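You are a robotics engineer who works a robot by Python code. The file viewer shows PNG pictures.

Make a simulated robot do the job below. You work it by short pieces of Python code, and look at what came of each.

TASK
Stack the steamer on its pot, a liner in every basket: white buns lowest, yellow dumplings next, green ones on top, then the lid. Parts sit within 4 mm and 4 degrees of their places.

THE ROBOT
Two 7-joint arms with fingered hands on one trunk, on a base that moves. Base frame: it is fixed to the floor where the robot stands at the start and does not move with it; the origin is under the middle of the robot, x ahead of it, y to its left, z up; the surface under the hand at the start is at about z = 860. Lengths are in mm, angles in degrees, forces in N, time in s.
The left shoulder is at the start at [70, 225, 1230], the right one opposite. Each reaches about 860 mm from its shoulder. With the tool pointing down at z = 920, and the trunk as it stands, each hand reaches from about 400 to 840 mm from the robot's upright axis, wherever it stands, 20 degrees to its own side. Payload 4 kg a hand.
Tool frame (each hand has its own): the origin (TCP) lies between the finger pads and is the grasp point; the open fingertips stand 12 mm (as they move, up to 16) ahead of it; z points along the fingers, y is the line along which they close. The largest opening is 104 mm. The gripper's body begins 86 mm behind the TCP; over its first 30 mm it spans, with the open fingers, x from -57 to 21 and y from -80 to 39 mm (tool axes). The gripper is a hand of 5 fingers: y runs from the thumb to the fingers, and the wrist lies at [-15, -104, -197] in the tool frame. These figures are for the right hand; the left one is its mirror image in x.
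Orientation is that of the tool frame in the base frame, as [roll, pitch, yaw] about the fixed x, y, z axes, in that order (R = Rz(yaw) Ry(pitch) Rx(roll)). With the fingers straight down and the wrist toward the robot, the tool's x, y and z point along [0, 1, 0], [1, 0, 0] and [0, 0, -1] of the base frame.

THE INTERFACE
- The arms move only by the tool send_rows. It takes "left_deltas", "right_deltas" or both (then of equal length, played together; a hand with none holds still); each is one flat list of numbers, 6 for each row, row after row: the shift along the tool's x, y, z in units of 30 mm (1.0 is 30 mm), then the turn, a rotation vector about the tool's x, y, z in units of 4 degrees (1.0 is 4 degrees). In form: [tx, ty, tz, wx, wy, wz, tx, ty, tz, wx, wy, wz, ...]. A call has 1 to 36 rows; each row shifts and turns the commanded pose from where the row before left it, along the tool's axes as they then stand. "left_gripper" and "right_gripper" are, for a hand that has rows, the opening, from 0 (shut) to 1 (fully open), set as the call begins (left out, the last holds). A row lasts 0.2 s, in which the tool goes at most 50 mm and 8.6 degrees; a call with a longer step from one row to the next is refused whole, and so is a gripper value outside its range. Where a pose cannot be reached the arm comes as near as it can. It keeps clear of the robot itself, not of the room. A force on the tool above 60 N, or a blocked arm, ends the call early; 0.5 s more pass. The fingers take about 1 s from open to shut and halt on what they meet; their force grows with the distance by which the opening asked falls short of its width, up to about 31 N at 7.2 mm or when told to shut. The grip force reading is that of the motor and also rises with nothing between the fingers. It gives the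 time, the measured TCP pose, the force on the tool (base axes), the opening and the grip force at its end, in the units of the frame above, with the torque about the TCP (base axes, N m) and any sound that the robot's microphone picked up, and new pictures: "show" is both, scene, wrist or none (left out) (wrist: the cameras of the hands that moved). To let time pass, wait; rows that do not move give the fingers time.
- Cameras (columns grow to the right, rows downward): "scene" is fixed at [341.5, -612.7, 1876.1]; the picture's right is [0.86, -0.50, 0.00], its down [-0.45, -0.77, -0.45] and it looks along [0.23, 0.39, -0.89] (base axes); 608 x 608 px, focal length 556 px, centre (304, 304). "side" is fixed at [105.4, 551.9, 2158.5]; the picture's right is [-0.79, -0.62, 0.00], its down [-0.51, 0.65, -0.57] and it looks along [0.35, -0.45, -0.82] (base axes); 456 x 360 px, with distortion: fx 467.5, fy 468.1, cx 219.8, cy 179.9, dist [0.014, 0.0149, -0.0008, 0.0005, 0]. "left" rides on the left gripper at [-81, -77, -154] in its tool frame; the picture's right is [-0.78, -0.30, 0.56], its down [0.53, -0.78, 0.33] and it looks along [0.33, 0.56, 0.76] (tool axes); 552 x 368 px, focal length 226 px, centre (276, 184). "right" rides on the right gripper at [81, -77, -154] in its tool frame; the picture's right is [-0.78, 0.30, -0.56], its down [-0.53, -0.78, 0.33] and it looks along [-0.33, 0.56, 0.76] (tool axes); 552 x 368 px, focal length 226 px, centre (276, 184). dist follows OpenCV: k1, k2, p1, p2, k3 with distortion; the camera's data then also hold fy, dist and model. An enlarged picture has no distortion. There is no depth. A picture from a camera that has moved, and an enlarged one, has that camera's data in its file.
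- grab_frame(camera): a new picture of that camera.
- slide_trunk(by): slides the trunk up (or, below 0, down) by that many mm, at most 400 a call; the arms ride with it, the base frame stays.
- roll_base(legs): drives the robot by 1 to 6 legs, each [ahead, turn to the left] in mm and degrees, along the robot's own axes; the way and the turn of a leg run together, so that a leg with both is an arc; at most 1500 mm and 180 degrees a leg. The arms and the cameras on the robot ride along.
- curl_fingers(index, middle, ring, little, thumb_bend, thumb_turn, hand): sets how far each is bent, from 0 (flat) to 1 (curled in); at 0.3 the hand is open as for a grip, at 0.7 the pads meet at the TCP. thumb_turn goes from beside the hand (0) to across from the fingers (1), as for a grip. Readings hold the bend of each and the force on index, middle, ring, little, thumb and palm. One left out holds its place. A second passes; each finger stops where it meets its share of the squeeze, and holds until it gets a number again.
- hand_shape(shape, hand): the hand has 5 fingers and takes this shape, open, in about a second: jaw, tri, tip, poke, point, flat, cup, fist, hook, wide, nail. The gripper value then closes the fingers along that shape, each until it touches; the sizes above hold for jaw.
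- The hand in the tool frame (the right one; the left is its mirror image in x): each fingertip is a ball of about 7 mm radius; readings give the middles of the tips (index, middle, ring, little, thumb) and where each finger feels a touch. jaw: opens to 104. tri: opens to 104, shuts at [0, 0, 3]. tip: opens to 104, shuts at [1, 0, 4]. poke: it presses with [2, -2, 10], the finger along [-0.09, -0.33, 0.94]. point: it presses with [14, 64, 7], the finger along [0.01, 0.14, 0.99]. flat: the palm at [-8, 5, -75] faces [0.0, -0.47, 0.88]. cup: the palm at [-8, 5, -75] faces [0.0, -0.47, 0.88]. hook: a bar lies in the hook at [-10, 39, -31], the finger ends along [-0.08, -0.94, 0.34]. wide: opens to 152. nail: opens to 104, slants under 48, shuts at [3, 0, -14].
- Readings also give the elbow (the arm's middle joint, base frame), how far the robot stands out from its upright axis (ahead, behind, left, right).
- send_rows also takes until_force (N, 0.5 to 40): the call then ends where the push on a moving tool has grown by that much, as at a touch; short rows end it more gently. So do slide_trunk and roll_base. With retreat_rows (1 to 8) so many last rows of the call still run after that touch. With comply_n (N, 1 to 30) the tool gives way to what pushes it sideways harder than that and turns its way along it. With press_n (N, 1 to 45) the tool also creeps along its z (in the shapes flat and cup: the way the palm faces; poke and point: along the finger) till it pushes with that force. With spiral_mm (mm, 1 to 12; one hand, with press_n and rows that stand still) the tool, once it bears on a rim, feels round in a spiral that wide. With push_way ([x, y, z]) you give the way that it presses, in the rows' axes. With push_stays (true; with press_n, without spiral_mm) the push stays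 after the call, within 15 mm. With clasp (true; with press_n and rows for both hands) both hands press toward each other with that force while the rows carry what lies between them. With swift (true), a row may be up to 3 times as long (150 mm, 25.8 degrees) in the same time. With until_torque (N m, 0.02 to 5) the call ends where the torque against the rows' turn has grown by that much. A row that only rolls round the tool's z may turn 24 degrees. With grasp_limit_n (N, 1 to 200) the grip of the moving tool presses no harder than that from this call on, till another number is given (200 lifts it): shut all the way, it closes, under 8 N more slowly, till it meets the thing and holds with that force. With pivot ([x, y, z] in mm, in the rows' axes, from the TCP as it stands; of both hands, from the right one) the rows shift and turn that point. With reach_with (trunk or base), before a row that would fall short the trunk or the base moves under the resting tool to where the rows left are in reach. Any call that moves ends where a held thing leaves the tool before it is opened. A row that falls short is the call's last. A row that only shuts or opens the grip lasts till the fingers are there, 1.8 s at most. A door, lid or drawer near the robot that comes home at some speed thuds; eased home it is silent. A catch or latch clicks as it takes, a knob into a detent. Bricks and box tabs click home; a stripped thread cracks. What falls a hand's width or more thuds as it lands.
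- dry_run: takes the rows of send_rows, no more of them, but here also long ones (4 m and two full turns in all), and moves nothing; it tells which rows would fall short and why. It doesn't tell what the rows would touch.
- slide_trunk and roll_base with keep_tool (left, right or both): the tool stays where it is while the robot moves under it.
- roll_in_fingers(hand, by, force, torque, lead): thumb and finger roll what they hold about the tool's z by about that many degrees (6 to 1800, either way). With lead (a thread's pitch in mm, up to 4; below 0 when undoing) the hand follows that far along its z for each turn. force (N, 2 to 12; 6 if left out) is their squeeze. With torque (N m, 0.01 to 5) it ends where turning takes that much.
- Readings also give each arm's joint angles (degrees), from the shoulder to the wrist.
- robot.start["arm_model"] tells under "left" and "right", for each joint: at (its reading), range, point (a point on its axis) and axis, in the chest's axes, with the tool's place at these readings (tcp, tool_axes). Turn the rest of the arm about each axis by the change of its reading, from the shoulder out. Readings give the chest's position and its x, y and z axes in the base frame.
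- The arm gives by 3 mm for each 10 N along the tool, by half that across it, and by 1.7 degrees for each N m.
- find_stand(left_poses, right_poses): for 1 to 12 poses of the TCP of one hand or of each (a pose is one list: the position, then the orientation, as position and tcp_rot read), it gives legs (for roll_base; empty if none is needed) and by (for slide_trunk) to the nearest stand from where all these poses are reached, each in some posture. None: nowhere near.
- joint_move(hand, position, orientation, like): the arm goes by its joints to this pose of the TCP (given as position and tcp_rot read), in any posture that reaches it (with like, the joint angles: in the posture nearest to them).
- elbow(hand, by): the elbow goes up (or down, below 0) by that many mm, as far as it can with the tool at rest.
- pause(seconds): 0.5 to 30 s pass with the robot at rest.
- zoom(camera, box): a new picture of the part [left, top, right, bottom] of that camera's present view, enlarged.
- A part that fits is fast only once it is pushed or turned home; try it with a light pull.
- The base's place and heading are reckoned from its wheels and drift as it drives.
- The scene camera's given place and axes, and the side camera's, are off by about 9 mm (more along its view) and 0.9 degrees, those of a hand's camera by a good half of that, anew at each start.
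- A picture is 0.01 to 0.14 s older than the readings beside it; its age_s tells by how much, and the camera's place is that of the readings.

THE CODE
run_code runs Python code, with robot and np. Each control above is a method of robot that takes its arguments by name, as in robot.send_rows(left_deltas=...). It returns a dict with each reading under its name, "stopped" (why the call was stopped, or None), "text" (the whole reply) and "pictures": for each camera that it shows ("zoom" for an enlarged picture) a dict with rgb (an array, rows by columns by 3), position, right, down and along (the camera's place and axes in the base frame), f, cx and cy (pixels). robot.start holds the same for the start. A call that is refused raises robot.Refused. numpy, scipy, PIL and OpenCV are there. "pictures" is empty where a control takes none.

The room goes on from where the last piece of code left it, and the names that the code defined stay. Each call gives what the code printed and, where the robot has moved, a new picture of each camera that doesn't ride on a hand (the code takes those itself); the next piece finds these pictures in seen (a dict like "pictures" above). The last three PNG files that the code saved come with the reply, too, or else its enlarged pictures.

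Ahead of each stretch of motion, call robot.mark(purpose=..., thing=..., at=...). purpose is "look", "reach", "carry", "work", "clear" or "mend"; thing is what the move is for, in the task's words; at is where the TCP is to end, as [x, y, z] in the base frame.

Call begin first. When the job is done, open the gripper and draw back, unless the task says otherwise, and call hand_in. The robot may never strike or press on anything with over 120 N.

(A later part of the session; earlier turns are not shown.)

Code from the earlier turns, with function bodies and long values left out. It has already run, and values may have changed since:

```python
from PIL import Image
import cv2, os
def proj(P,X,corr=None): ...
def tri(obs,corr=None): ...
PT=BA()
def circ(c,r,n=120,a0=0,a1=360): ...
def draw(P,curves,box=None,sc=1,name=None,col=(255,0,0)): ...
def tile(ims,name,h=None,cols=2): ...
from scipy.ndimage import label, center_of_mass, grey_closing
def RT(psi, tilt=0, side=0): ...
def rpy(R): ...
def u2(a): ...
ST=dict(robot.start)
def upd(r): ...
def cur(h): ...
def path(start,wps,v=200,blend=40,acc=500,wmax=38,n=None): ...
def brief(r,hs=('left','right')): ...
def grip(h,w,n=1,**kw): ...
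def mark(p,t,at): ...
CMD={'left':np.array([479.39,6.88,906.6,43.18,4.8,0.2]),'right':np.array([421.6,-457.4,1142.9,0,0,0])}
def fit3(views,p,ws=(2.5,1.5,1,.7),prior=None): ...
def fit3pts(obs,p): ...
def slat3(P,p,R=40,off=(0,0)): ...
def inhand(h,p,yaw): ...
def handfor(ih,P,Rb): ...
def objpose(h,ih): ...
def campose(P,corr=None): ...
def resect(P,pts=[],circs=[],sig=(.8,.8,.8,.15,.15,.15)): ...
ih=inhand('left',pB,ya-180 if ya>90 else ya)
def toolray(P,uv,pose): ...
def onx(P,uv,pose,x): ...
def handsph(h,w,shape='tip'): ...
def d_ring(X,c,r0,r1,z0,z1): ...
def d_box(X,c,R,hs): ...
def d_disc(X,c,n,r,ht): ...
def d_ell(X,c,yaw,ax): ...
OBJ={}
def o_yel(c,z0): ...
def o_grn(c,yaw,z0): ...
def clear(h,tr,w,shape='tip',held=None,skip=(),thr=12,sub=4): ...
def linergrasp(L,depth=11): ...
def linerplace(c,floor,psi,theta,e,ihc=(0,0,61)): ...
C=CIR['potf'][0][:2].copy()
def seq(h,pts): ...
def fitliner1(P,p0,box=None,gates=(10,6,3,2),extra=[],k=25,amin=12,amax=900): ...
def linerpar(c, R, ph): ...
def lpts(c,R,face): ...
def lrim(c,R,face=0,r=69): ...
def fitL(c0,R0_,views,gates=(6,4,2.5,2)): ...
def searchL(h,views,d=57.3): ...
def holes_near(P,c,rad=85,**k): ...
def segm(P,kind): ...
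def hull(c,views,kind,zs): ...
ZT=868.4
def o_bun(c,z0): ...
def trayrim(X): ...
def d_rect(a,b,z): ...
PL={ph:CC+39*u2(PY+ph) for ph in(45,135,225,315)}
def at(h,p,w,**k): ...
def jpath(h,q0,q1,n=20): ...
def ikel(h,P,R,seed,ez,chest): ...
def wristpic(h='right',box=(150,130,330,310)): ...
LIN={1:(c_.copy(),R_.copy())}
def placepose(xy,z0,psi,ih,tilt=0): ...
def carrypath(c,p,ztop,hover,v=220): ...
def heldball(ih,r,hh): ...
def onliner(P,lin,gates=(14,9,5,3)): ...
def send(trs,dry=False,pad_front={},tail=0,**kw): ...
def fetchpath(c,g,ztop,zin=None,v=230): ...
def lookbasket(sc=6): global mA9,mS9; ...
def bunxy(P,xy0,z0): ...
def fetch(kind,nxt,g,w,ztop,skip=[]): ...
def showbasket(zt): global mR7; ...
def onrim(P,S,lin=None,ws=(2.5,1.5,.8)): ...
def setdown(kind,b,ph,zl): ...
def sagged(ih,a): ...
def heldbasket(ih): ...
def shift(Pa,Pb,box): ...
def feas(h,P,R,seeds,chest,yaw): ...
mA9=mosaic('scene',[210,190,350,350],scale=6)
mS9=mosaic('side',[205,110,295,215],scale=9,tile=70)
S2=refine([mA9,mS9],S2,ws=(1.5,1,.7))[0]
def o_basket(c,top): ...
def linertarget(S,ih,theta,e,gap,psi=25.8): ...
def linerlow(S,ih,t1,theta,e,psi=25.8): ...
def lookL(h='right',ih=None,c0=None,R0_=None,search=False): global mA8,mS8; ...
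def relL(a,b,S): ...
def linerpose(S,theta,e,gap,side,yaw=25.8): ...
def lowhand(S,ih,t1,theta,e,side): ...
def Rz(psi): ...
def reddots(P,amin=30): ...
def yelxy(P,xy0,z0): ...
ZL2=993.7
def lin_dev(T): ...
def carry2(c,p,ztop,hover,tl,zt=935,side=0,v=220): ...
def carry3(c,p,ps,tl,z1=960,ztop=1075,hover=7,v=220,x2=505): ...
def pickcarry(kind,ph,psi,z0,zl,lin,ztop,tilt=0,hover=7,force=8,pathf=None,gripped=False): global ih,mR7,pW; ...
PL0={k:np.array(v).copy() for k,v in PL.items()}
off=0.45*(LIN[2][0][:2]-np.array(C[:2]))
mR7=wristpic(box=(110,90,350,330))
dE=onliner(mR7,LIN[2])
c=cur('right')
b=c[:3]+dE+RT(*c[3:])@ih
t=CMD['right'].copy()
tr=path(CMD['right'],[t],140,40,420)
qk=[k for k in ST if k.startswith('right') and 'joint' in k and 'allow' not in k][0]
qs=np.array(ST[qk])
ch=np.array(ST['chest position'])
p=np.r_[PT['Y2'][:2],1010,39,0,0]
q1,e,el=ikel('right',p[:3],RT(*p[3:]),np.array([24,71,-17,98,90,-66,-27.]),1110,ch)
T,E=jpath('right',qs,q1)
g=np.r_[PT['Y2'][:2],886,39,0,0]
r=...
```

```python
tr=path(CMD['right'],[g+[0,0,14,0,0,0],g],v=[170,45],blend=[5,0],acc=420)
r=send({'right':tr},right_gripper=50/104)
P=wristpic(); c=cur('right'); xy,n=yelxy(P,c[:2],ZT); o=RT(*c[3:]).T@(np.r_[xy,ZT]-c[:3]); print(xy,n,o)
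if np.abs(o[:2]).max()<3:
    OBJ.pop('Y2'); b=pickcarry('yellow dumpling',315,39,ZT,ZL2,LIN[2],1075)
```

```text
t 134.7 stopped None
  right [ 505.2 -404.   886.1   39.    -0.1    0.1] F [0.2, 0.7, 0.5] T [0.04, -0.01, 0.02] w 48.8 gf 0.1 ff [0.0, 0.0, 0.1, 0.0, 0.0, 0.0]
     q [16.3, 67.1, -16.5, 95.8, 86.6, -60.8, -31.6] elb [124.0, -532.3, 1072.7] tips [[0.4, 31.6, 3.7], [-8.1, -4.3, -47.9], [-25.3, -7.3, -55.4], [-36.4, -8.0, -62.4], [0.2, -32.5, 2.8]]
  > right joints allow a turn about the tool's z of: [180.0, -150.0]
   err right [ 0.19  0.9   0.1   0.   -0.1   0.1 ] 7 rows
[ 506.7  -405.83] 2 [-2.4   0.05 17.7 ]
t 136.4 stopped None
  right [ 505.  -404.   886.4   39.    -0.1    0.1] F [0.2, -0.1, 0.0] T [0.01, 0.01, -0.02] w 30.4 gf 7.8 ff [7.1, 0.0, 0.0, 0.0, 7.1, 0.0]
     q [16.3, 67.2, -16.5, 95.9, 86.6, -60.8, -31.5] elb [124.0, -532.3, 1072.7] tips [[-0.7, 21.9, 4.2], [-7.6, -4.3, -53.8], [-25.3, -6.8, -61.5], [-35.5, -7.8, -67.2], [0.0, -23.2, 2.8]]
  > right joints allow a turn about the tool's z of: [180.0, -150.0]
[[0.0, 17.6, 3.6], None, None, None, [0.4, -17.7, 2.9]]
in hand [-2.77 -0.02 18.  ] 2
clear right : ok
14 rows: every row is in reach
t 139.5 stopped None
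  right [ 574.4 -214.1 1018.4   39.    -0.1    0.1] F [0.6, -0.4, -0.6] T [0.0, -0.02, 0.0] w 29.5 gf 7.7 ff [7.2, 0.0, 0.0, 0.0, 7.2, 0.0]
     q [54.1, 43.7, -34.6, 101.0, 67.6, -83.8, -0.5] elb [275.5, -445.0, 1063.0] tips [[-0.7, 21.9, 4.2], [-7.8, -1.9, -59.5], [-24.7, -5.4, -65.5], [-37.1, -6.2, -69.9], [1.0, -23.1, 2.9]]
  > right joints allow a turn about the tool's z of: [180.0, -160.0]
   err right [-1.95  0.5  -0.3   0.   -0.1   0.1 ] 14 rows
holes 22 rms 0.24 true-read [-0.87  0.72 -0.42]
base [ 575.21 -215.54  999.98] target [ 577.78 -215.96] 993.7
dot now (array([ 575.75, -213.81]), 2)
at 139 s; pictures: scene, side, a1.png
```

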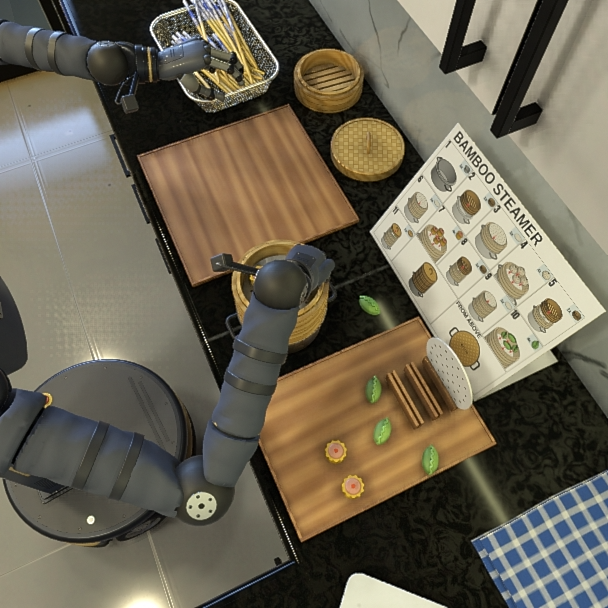

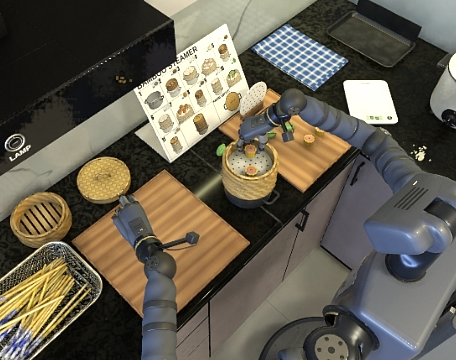

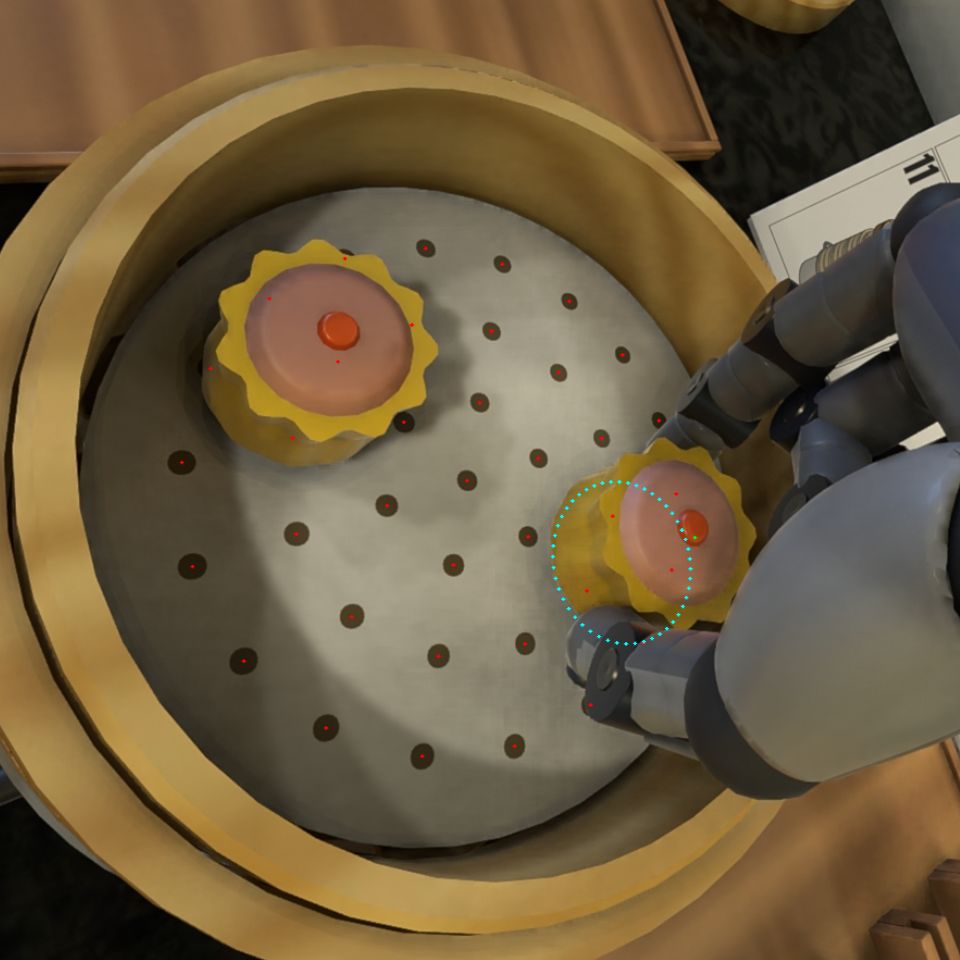

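```python
b[:2]+=[0.2,0.7]
setdown('yellow dumpling',b,315,ZL2)
mR7=wristpic(box=(110,90,350,330)); dE=onliner(mR7,LIN[2]); c=cur('right'); b=c[:3]+dE+RT(*c[3:])@ih; d=yelxy(mR7,b[:2],ZL2)[0]; print('base',b,PL[315],'dot',d)
if np.linalg.norm((b[:2]+d)/2-PL[315])<2.0 and b[2]<ZL2+1.2:
    OBJ['y315']=o_yel(np.r_[PL[315]],ZL2)
    g=np.r_[PT['Y3'][:2]+[0.7,-0.7],886,72,0,0]
    fetch('yellow dumpling','yellow dumpling',g,46,1066)
    P=wristpic(); c=cur('right'); xy,n=yelxy(P,c[:2],ZT); o=RT(*c[3:]).T@(np.r_[xy,ZT]-c[:3]); print(xy,n,o)
lookbasket(); 
for ph in (135,315): print(ph,yelxy(mA9,PL[ph],ZL2)[0]-PL0[ph],yelxy(mS9,PL[ph],ZL2)[0]-PL0[ph])
tile([mA9['rgb'][100:800,50:800],mS9['rgb'][100:800,50:800]],'a1.png')
```

```text
t 140.6 stopped None
  right [ 576.2 -214.4 1011.9   39.    -0.1    0.1] F [-0.3, 0.3, 0.0] T [0.03, -0.01, -0.05] w 29.5 gf 8.3 ff [7.2, 0.1, 0.0, 0.1, 7.2, 0.1]
     q [53.5, 43.7, -34.7, 100.5, 67.3, -83.0, -1.1] elb [276.7, -443.1, 1062.7] tips [[-0.7, 21.9, 4.2], [-7.8, -1.9, -59.5], [-24.7, -5.4, -65.5], [-37.1, -6.2, -69.9], [1.0, -23.1, 2.9]]
  > right joints allow a turn about the tool's z of: [180.0, -160.0]
   err right [-1.35  1.02 -0.07  0.   -0.1   0.1 ] 4 rows
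None
holes 20 rms 0.22 true-read [-1.14  0.59 -0.59]
base [ 576.74 -215.97  993.31] [ 577.78 -215.96] dot [ 577.35 -214.71]
clear right : Y3~index 3.6@12.5/14; Y4~thumb 2.8@14.0/14; S2~index 7.2@0.0/14; y315~thumb 3.8@0.0/14
14 rows: every row is in reach
t 142.1 stopped None
  right [ 576.3 -214.6 1012.1   39.    -0.1    0.1] F [-0.1, 0.0, 1.1] T [0.0, 0.02, 0.02] w 45.2 gf 0.1 ff [0.0, 0.0, 0.1, 0.1, 0.0, 0.0]
     q [53.5, 43.7, -34.7, 100.5, 67.3, -83.0, -1.1] elb [276.7, -443.1, 1062.7] tips [[-0.2, 29.4, 4.3], [-8.9, -4.2, -48.1], [-24.8, -7.2, -56.2], [-37.2, -8.3, -62.8], [0.5, -31.3, 3.4]]
  > right joints allow a turn about the tool's z of: [180.0, -160.0]
t 145.4 stopped None
  right [ 496.9 -470.4  887.4   72.1   -0.1    0. ] F [-0.3, 1.1, -0.1] T [0.0, -0.01, 0.01] w 45.2 gf 0.1 ff [0.0, 0.0, 0.1, 0.0, 0.1, 0.0]
     q [32.9, 60.7, -20.2, 69.1, 97.9, -89.0, -79.6] elb [176.6, -510.6, 1065.8] tips [[-0.2, 29.4, 4.3], [-9.2, -3.6, -47.2], [-25.2, -7.0, -55.3], [-37.2, -8.3, -62.8], [0.5, -31.3, 3.4]]
  > right joints allow a turn about the tool's z of: [160.0, -100.0]
   err right [-2.26  0.96  1.4   0.1  -0.1   0.  ] 14 rows
[ 499.95 -471.86] 1 [-3.35 -0.42 19.  ]
135 [1.89 0.81] [1.77 1.11]
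315 [-0.74  1.16] [-0.76  1.42]
at 145 s; pictures: scene, side, a1.png
```

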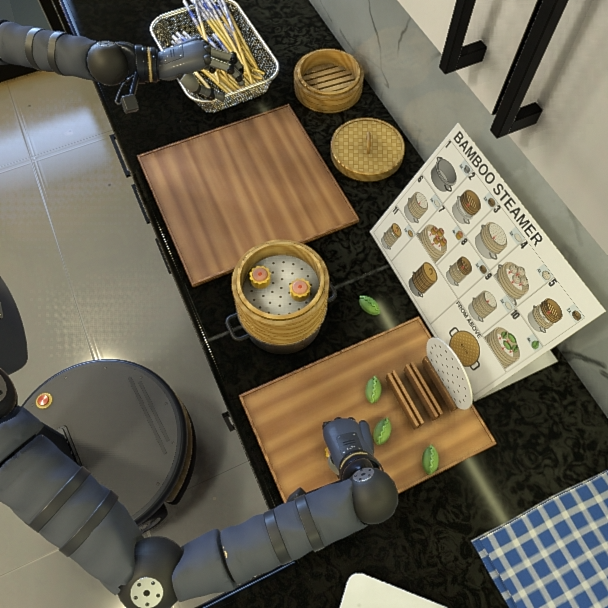

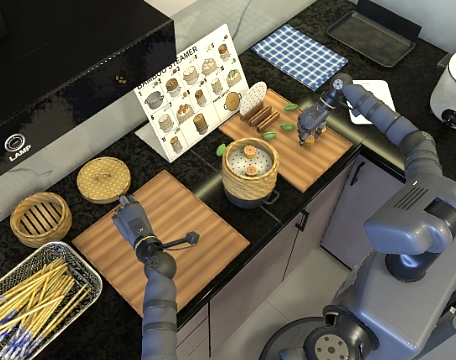

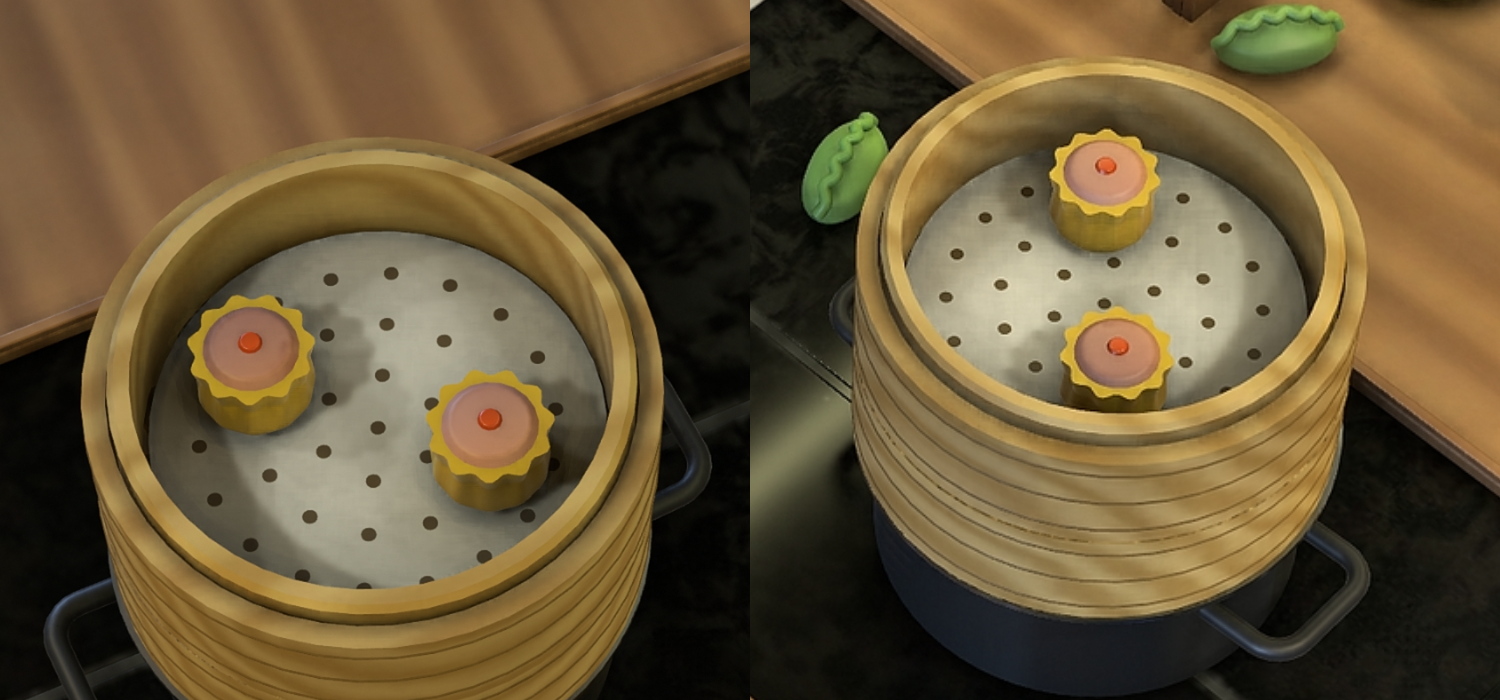

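```python
def closeon(o,zo,force=8,gain=0.8,xb=-0.8):
    R=RT(*CMD['right'][3:]); t=CMD['right'].copy(); t[:3]+=R@(np.array([o[0]-xb,0,o[2]-zo])*gain)
    tr=np.array([CMD['right'],t,t]); r=send({'right':tr},right_gripper=0.,grasp_limit_n=force); print(r.get('right_touch'))
closeon(o,18)
OBJ.pop('Y3'); b=pickcarry('yellow dumpling',225,128,ZT,ZL2,LIN[2],1075,gripped=True)
```

```text
t 146.2 stopped None
  right [ 499.  -471.8  886.7   72.1   -0.     0.1] F [-0.2, 1.0, 0.3] T [0.01, -0.01, 0.04] w 26.3 gf 6.6 ff [2.4, 0.1, 0.0, 0.1, 2.0, 0.0]
     q [33.9, 60.1, -20.6, 68.0, 97.4, -89.4, -79.9] elb [182.1, -508.3, 1064.5] tips [[-1.2, 21.9, 4.6], [-9.2, -3.6, -47.2], [-25.2, -7.0, -55.3], [-37.2, -8.3, -62.8], [-0.6, -25.3, 3.8]]
  > right joints allow a turn about the tool's z of: [160.0, -100.0]
   err right [-2.1   0.19  1.5   0.1  -0.    0.1 ] 2 rows
[[0.3, 16.2, 4.4], None, None, None, [1.3, -18.4, 3.5]]
in hand [-1.34  0.45 18.3 ] 1
clear right : Y4~thumb 5.9@0.0/14
15 rows: every row is in reach
t 149.5 stopped None
  right [ 524.6 -216.3 1016.8  128.    -0.2    0.1] F [-0.2, -0.7, -1.4] T [0.02, -0.01, -0.01] w 29.4 gf 8.1 ff [6.8, 0.1, 0.0, 0.1, 7.0, 0.0]
     q [79.1, 40.9, -67.7, 74.6, 115.6, -104.2, -88.3] elb [328.6, -426.6, 1151.1] tips [[0.1, 20.5, 3.7], [-9.1, -1.6, -59.7], [-25.6, -3.9, -64.8], [-36.8, -6.1, -70.2], [-0.2, -23.9, 2.7]]
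  > right joints allow a turn about the tool's z of: [260.0, -90.0]
   err right [ 2.31 -2.4  -2.2   0.   -0.2   0.1 ] 15 rows
holes 2 rms 0.14 true-read [-0.39  2.16 -3.68]
base [ 525.01 -213.04  994.82] target [ 522.77 -211.93] 993.7
dot now (array([ 524.11, -214.88]), 2)
at 150 s; pictures: scene, side, a1.png
```

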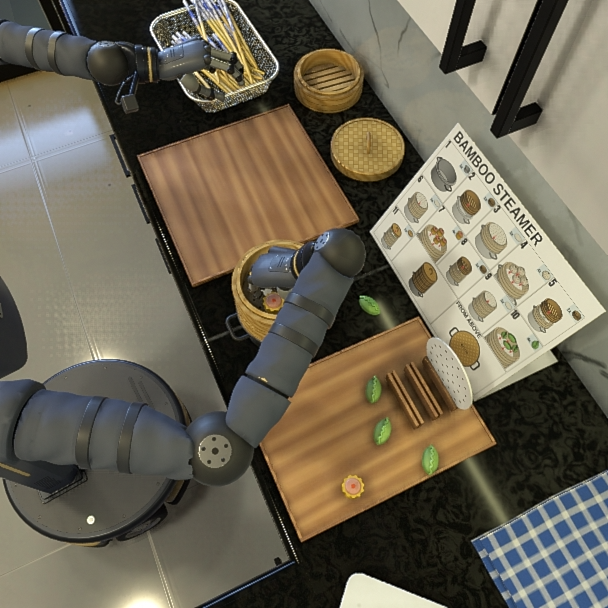

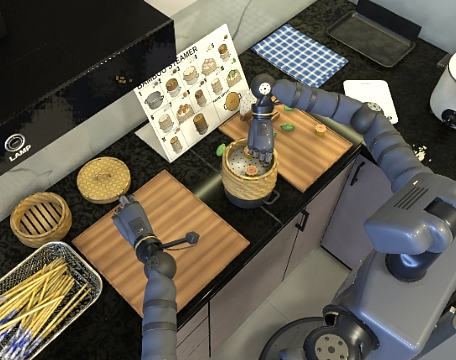

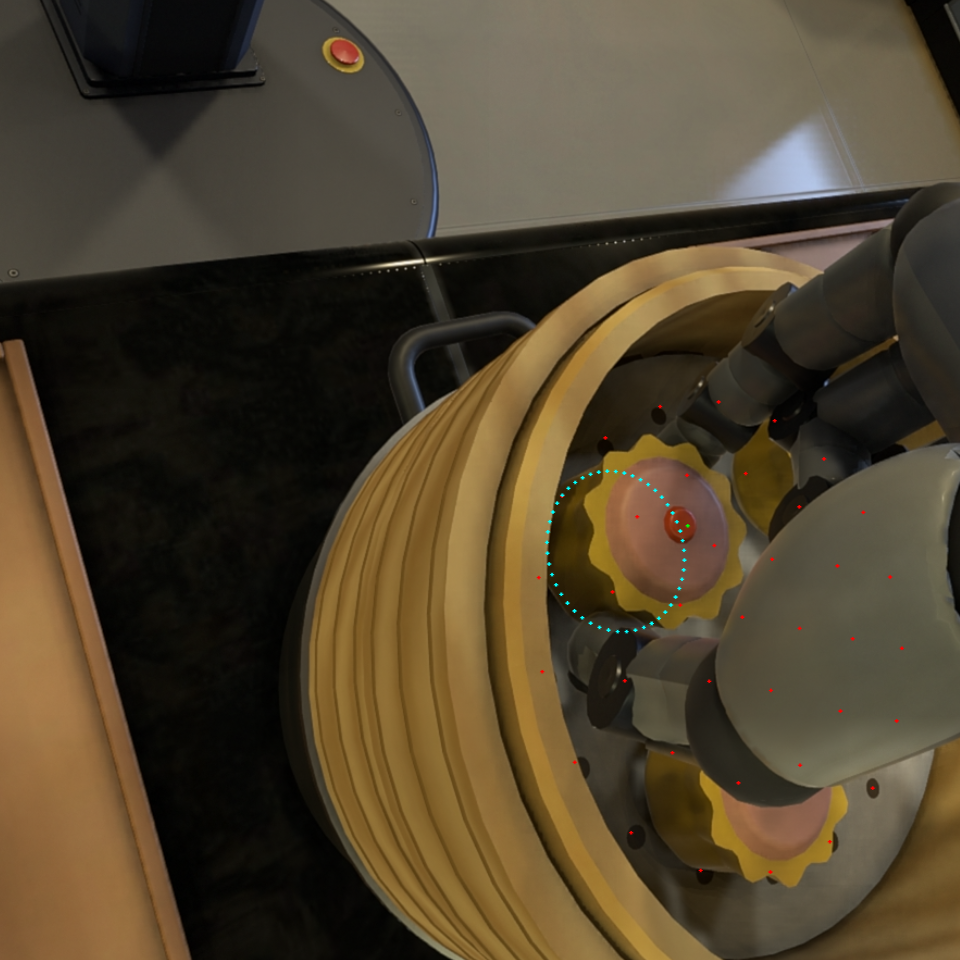

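```python
lookbasket(); mR7['dc']=np.zeros(6)
c=cur('right'); b=c[:3]+RT(*c[3:])@ih; print('nominal',b, 'wrist dot',yelxy(mR7,b[:2],b[2]),'scene dot',yelxy(mA9,b[:2],b[2]),'side',yelxy(mS9,b[:2],b[2]))
tile([draw(mA9,[circ(b+[0,0,3.6],17.5,50),b+[0,0,29.8]],[200,400,600,800],sc=2),draw(mR7,[lpts(*LIN[2],1),circ(b+[0,0,3.6],17.5,50),b+[0,0,29.8],circ(S2,71.24,90)],[500,300,960,960],sc=1.2)],'a1.png')
```

```text
nominal [ 525.4  -215.19  998.5 ] wrist dot (array([ 524.56, -217.03]), 2) scene dot (array([ 522.13, -217.29]), 1) side (array([ 525.88, -152.82]), 1)
at 150 s; pictures: a1.png
```

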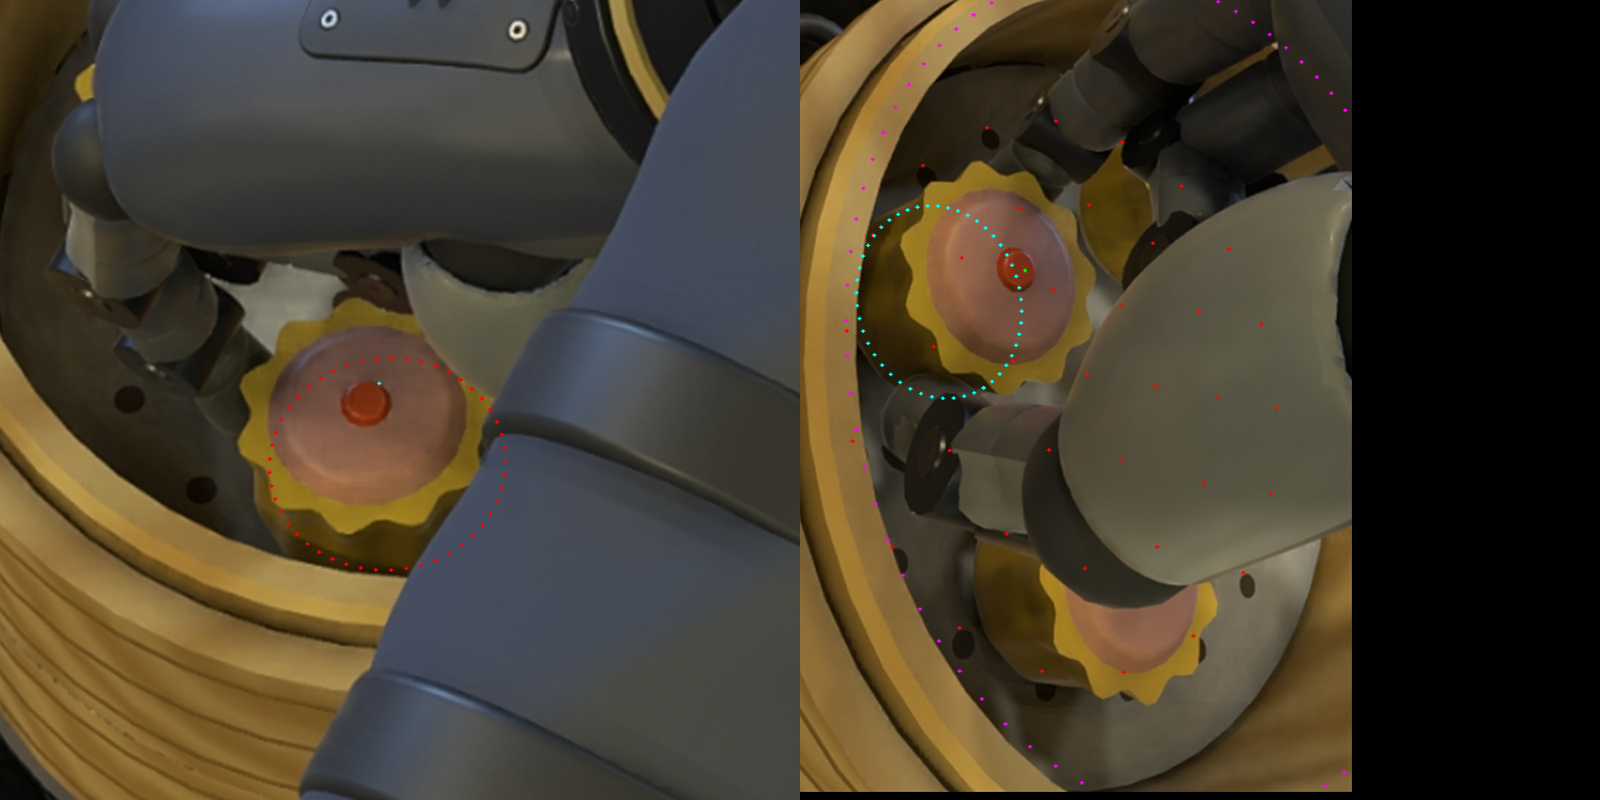

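```python
def holes(P,box,k=21,thr=0.25,amin=8,amax=600,bgmin=None):
    bgmin=bgmin or (28 if P.get('cam') in('left','right') else 60)
    b=[max(0,int(v)) for v in box]; g=cv2.GaussianBlur(P['rgb'][b[1]:b[3],b[0]:b[2]].astype(np.float32).mean(2),(0,0),0.7)
    bg=grey_closing(g,size=(k,k)); d=(bg-g)/np.maximum(bg,1)
    L,n=label((d>thr)&(bg>bgmin)); out=[]
    for i in range(1,n+1):
        m=L==i; A=m.sum()
        if amin<A<amax:
            if P.get('cam') in('left','right'):
                yy,xx=np.nonzero(m); ev=np.linalg.eigvalsh(np.cov(xx,yy))
                if ev[0]<0.3*ev[1] or A<0.93*4*np.pi*np.sqrt(ev[0]*ev[1]): continue
            cy,cx=center_of_mass(m*d); out.append((cx+b[0]+.5,cy+b[1]+.5))
    return np.array(out)
dE=onliner(mR7,LIN[2],gates=(20,9,5,3)); b=c[:3]+dE+RT(*c[3:])@ih; print(b,'wrist dot',yelxy(mR7,b[:2],b[2]),'scene dot',yelxy(mA9,b[:2],b[2]))
def neardot(P,X): d=reddots(P); return d[np.linalg.norm(d-proj(P,np.atleast_2d(X)),axis=1).argmin()]
print(tri([(P_,neardot(P_,b+[0,0,29.8])) for P_ in (mR7,mA9)]))
Image.fromarray(draw(mR7,[lpts(*LIN[2],1),circ(b+[0,0,3.6],17.5,50),b+[0,0,29.8],circ(S2,71.24,90)],[500,300,960,960],sc=1.2)).save('a1.png')
```

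```text
holes 3 rms 0.08 true-read [-2.53  0.68 -0.3 ]
[ 522.86 -214.51  998.2 ] wrist dot (array([ 522.02, -216.37]), 2) scene dot (array([ 522.19, -217.15]), 1)
[ 521.73 -218.32 1030.57]
at 150 s; pictures: a1.png
```

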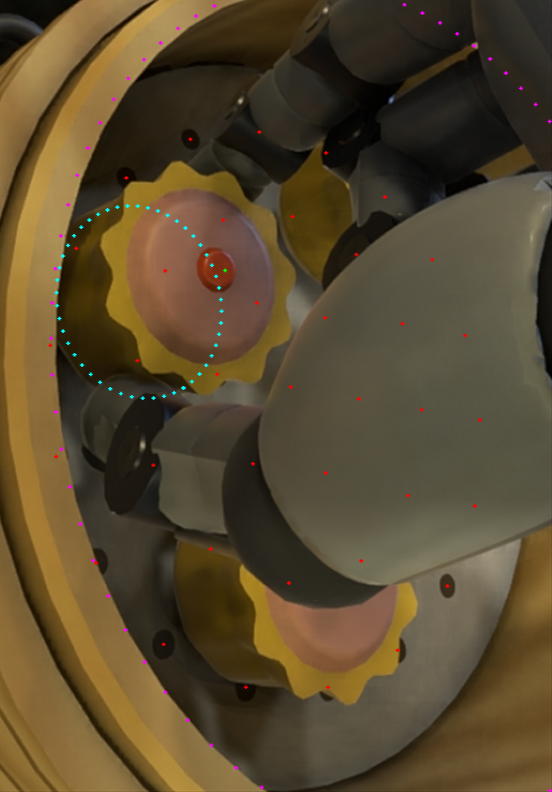

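```python
b[:2]=[522.3,-216.4]
setdown('yellow dumpling',b,225,ZL2)
mR7=wristpic(box=(110,90,350,330)); dE=onliner(mR7,LIN[2],gates=(20,9,5,3)); c=cur('right'); b=c[:3]+dE+RT(*c[3:])@ih; lookbasket()
print('base',b,PL[225],'wrist dot',yelxy(mR7,b[:2],ZL2)[0],'scene dot',yelxy(mA9,b[:2],ZL2)[0])
Image.fromarray(draw(mR7,[lpts(*LIN[2],1),circ(np.r_[PL[225],ZL2+3.6],17.5,50),np.r_[PL[225],ZL2+29.8],circ(S2,71.24,90)],[500,300,960,960],sc=1.2)).save('a1.png')
```

```text
t 150.5 stopped None
  right [ 524.5 -211.9 1012.3  128.    -0.2    0.1] F [0.7, -0.7, -0.2] T [0.01, 0.01, -0.02] w 29.4 gf 7.8 ff [6.8, 0.0, 0.0, 0.0, 7.0, 0.0]
     q [78.7, 40.3, -67.8, 74.5, 115.2, -103.6, -88.2] elb [329.7, -427.2, 1152.7] tips [[0.1, 20.5, 3.7], [-9.1, -1.6, -59.7], [-25.6, -3.9, -64.8], [-36.8, -6.1, -70.2], [-0.2, -23.9, 2.7]]
  > right joints allow a turn about the tool's z of: [260.0, -90.0]
   err right [ 0.35 -1.03 -0.8   0.   -0.2   0.1 ] 4 rows
None
holes 2 rms 0.02 true-read [-1.83  0.22 -0.56]
base [ 523.46 -210.57  993.43] [ 522.77 -211.93] wrist dot [ 523.1  -211.39] scene dot [ 523.3  -212.32]
at 151 s; pictures: scene, side, a1.png
```

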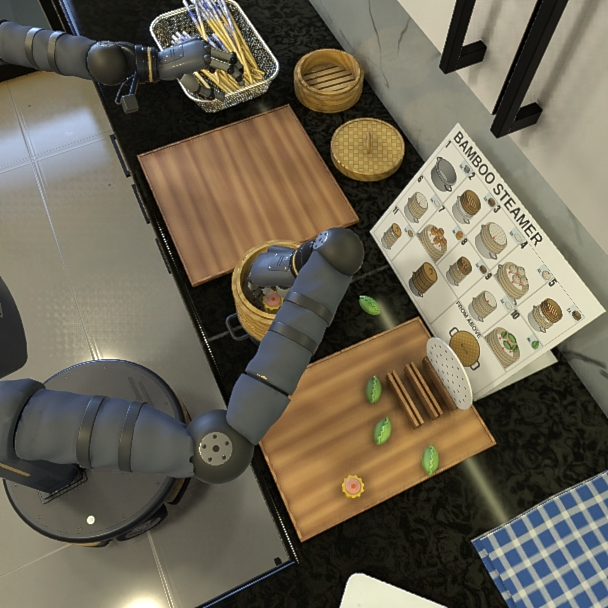

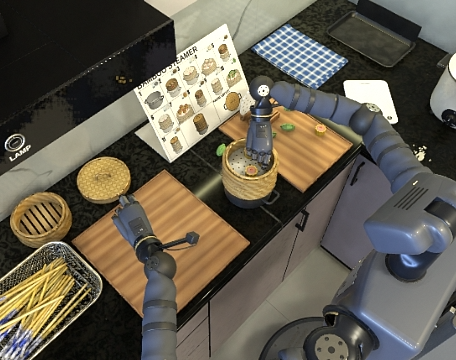

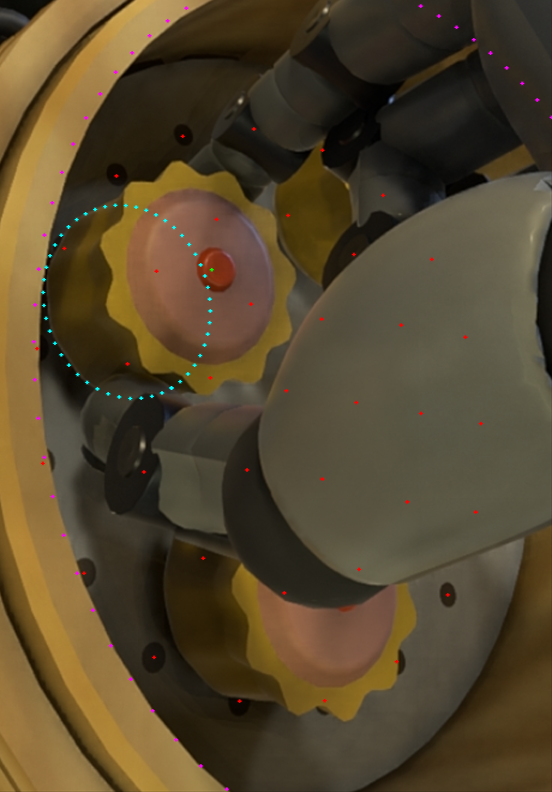

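```python
OBJ['y225']=o_yel(np.r_[PL[225]],ZL2)
g=np.r_[PT['Y4'][:2]+[1.8,-1.0],885.5,80,0,0]
fetch('yellow dumpling','yellow dumpling',g,46,1066)
P=wristpic(); c=cur('right'); xy,n=yelxy(P,c[:2],ZT); o=RT(*c[3:]).T@(np.r_[xy,ZT]-c[:3]); print(xy,n,o)
lookbasket(); 
for ph in (135,315,225): print(ph,yelxy(mA9,PL[ph],ZL2)[0]-PL0[ph],yelxy(mS9,PL[ph],ZL2)[0]-PL0[ph])
tile([mA9['rgb'][100:800,50:800],mS9['rgb'][100:800,50:800]],'a1.png')
for psi in (128,122):
    p=placepose(PL[45],ZL2,psi,np.array([-1,0,18])); tr=carrypath(CMD['right'],p,1072,7); send({'right':np.vstack([tr,p])},dry=True); clear('right',np.array([p,p]),46,thr=8)
```

```text
clear right : Y4~index 3.3@13.5/15; trayrim~thumb 3.7@15.0/15; S2~index 6.2@0.0/15; y225~index 4.0@0.0/15
15 rows: every row is in reach
t 152.0 stopped None
  right [ 524.4 -211.9 1012.5  128.    -0.2    0.1] F [0.4, 0.0, -0.1] T [-0.02, 0.03, -0.02] w 45.9 gf 0.2 ff [0.1, 0.0, 0.0, 0.0, 0.1, 0.1]
     q [78.7, 40.4, -67.8, 74.5, 115.3, -103.6, -88.2] elb [329.7, -427.2, 1152.7] tips [[0.4, 30.2, 3.4], [-8.7, -4.5, -47.4], [-24.8, -7.1, -57.9], [-37.0, -8.4, -62.1], [-0.4, -30.9, 2.7]]
  > right joints allow a turn about the tool's z of: [260.0, -90.0]
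t 155.5 stopped None
  right [ 492.4 -538.3  885.    80.     0.1    0.2] F [0.2, 0.9, -0.2] T [0.01, 0.0, 0.0] w 45.8 gf 0.0 ff [0.1, 0.0, 0.0, 0.0, 0.0, 0.0]
     q [64.6, 66.0, -70.1, 46.8, 121.4, -88.8, -104.0] elb [210.3, -516.9, 1132.8] tips [[0.4, 30.2, 3.4], [-8.7, -4.5, -47.4], [-24.5, -6.7, -55.7], [-37.0, -8.4, -62.1], [-0.2, -33.2, 2.8]]
  > right joints allow a turn about the tool's z of: [260.0, -60.0]
   err right [-1.31 -0.75 -0.5  -0.    0.1   0.2 ] 15 rows
[ 493.5  -535.62] 1 [-0.68  2.8  16.6 ]
135 [1.89 0.8 ] [1.76 1.12]
315 [-0.74  1.16] [-0.77  1.42]
225 [ 1.18 -1.92] [ 1.16 -1.6 ]
18 rows: every row is in reach
clear right : S2~index 7.5@0.0/1
18 rows: every row is in reach
clear right : S2~index 4.6@0.0/1; y315~thumb 5.5@0.0/1
at 156 s; pictures: scene, side, a1.png
```

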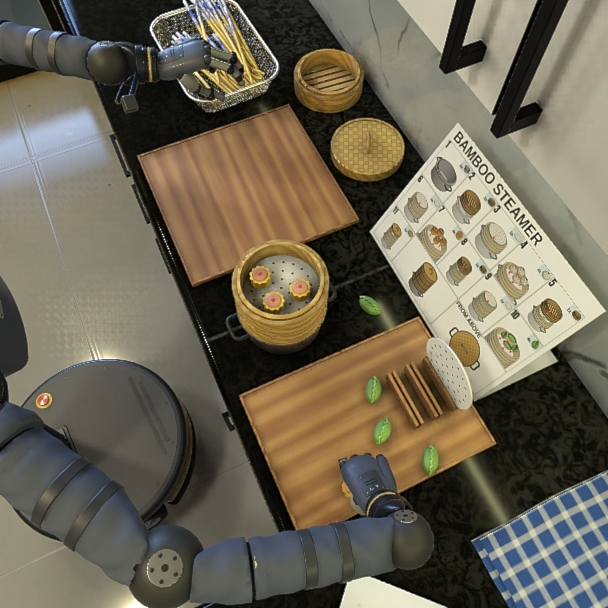

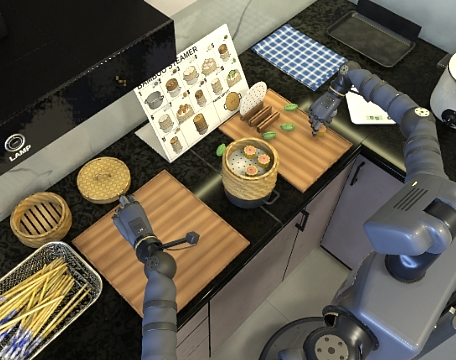

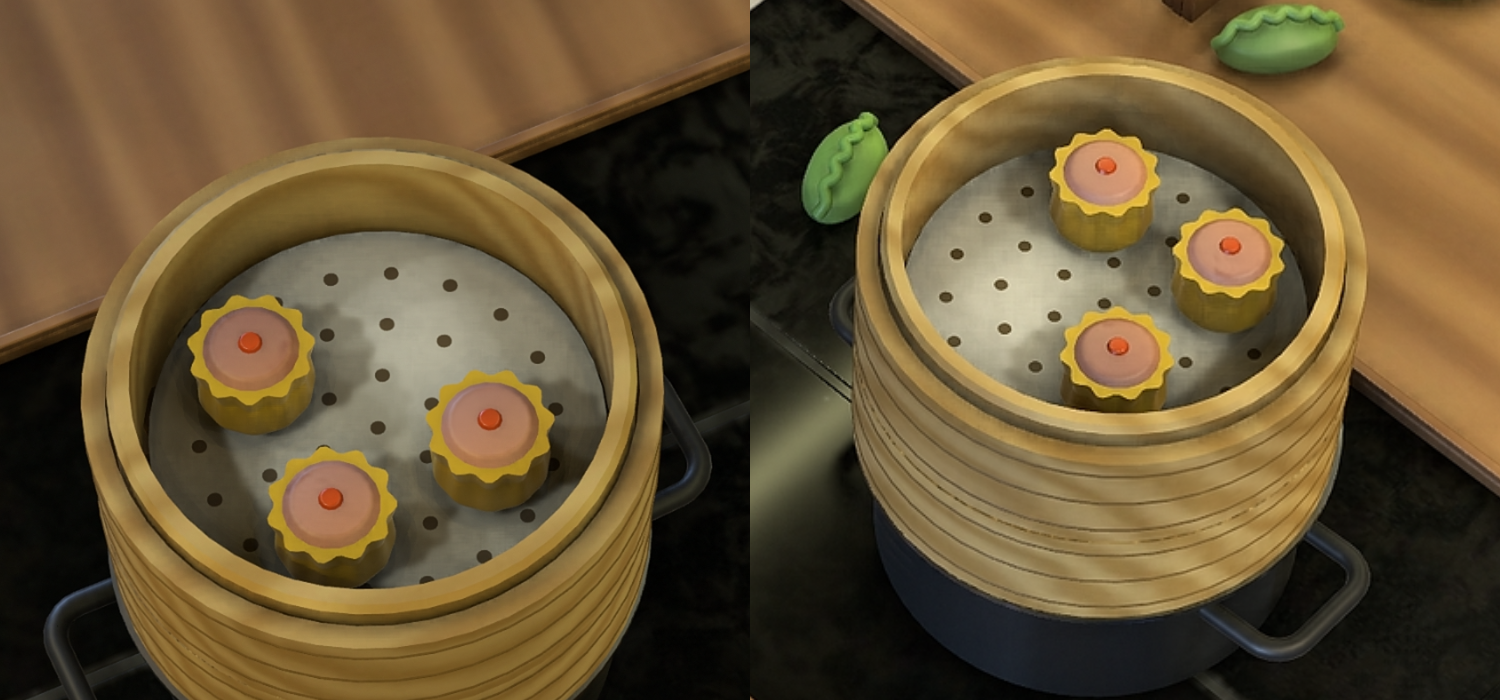

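```python
R=RT(*CMD['right'][3:]); t=CMD['right'].copy(); t[:3]+=R@np.array([0,2.2,-0.8])
r=send({'right':np.array([CMD['right'],t,t,t,t])},right_gripper=0.,grasp_limit_n=8); print(r.get('right_touch'))
OBJ.pop('Y4'); b=pickcarry('yellow dumpling',45,128,ZT,ZL2,LIN[2],1074,gripped=True,hover=8)
lookbasket(); print('scene',yelxy(mA9,b[:2],b[2]),'side',yelxy(mS9,b[:2],b[2]))
```

```text
t 156.8 stopped None
  right [ 493.3 -536.1  884.3   80.     0.1    0.2] F [-0.4, -0.7, 0.1] T [-0.02, 0.0, 0.03] w 31.9 gf 8.4 ff [7.6, 0.0, 0.0, 0.0, 7.6, 0.0]
     q [64.6, 66.1, -70.0, 47.4, 121.4, -88.7, -103.5] elb [207.3, -517.3, 1132.6] tips [[1.6, 20.5, 3.9], [-9.6, -4.1, -51.2], [-24.8, -7.0, -58.9], [-36.4, -8.1, -65.1], [0.2, -24.6, 3.1]]
  > right joints allow a turn about the tool's z of: [260.0, -70.0]
   err right [-0.79 -0.72 -2.   -0.    0.1   0.2 ] 4 rows
[[1.3, 15.1, 3.6], None, None, None, [-0.4, -18.9, 2.7]]
in hand [ 0.43 -3.05 15.9 ] 1
clear right : ok
18 rows: every row is in reach
t 160.8 stopped None
  right [ 580.1 -159.8 1017.   127.9    0.3    0.2] F [0.0, -0.3, -0.5] T [-0.01, -0.03, -0.02] w 28.5 gf 7.4 ff [7.0, 0.1, 0.1, 0.0, 7.1, 0.0]
     q [83.3, 25.6, -70.6, 54.3, 113.0, -104.8, -93.2] elb [374.2, -349.1, 1167.7] tips [[-0.8, 20.9, 4.0], [-9.9, -1.5, -59.7], [-25.3, -4.5, -65.5], [-36.8, -4.7, -70.7], [0.8, -23.9, 3.5]]
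  > right joints allow a turn about the tool's z of: [270.0, -70.0]
   err right [-0.48 -0.71 -0.6  -0.1   0.3   0.2 ] 18 rows
holes 14 rms 0.74 true-read [-1.39  1.13  0.84]
base [ 580.15 -161.32 1001.93] target [ 581.82 -160.96] 993.7
dot now (array([ 580.88, -160.78]), 5)
scene (array([ 580.36, -160.13]), 2) side (array([ 572.64, -208.96]), 3)
at 161 s; pictures: scene, side, a1.png
```

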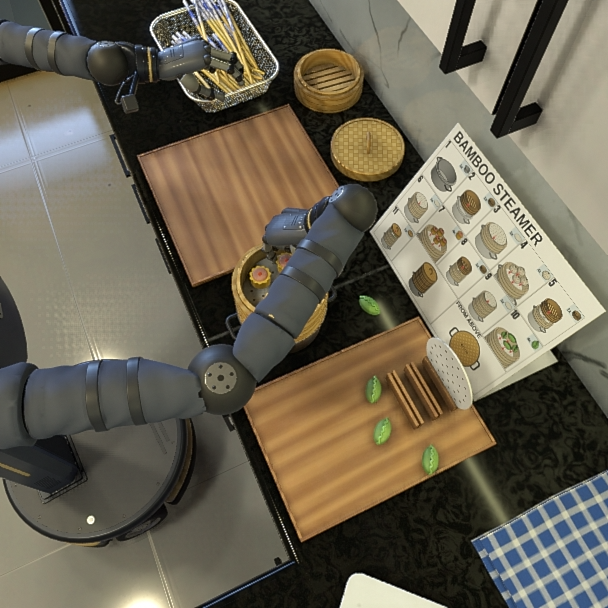

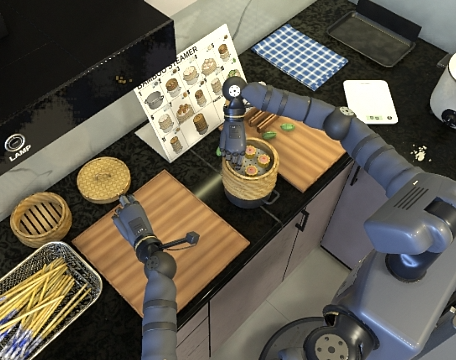

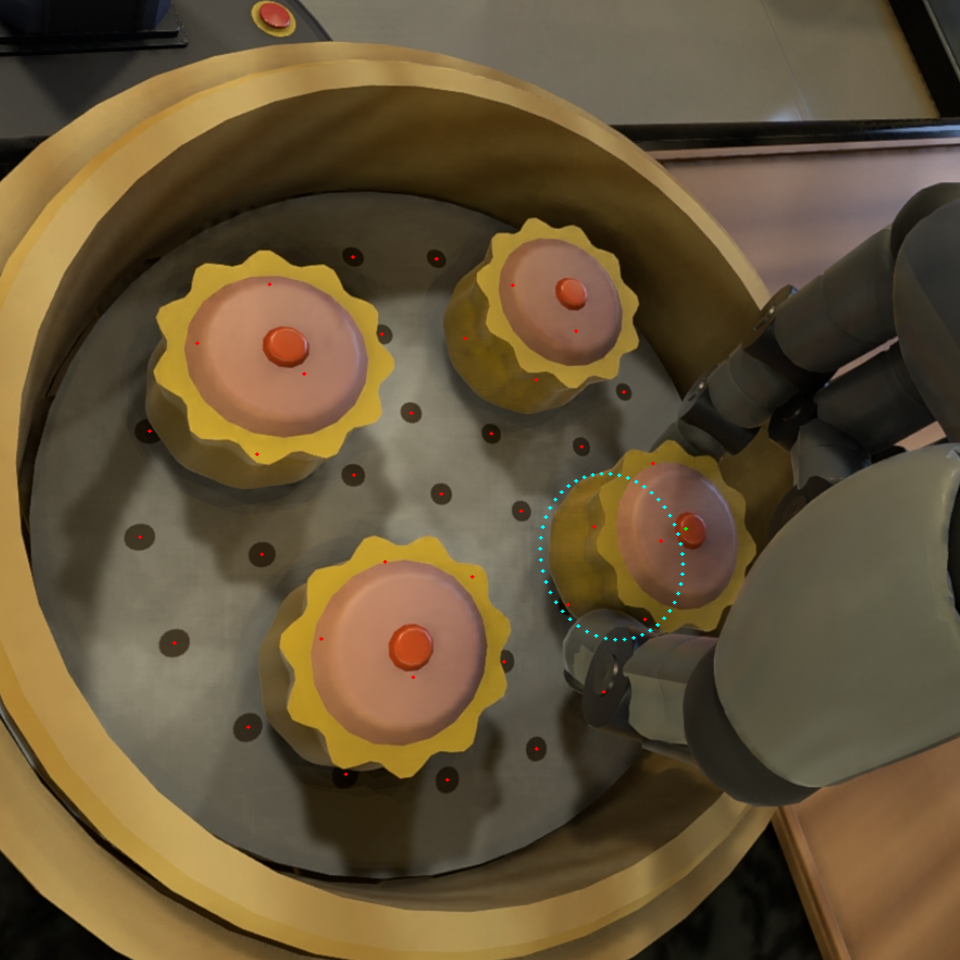

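```python
b[:2]=np.array([580.8,-160.4])-0.8*u2(128); b[2]-=0.3
setdown('yellow dumpling',b,45,ZL2)
mR7=wristpic(box=(110,90,350,330)); dE=onliner(mR7,LIN[2],gates=(20,9,5,3)); c=cur('right'); b=c[:3]+dE+RT(*c[3:])@ih; lookbasket()
print('base',b,PL[45],'wrist dot',yelxy(mR7,b[:2],ZL2)[0],'scene dot',yelxy(mA9,b[:2],ZL2)[0])
Image.fromarray(draw(mR7,[lpts(*LIN[2],1),circ(np.r_[PL[45],ZL2+3.6],17.5,50),np.r_[PL[45],ZL2+29.8],circ(S2,71.24,90)],[400,300,960,860],sc=1.2)).save('a1.png')
```

```text
t 162.0 stopped None
  right [ 581.3 -158.7 1010.3  127.9    0.3    0.1] F [0.3, 0.1, 2.3] T [0.0, -0.04, -0.01] w 28.9 gf 7.8 ff [7.7, 0.0, 0.0, 0.1, 7.6, 0.1]
     q [82.6, 25.7, -70.6, 54.5, 112.6, -104.3, -93.7] elb [376.3, -354.1, 1161.9] tips [[0.1, 20.3, 3.6], [-9.9, -1.5, -59.7], [-25.3, -4.5, -65.5], [-36.8, -4.7, -70.7], [0.4, -25.5, 3.5]]
  > right joints allow a turn about the tool's z of: [260.0, -70.0]
   err right [ 0.48  0.74  1.23 -0.1   0.3   0.1 ] 5 rows
None
holes 11 rms 0.19 true-read [-0.96  0.21  1.26]
base [ 581.8  -161.12  995.65] [ 581.82 -160.96] wrist dot [ 581.39 -159.73] scene dot [ 581.17 -159.35]
at 162 s; pictures: scene, side, a1.png
```

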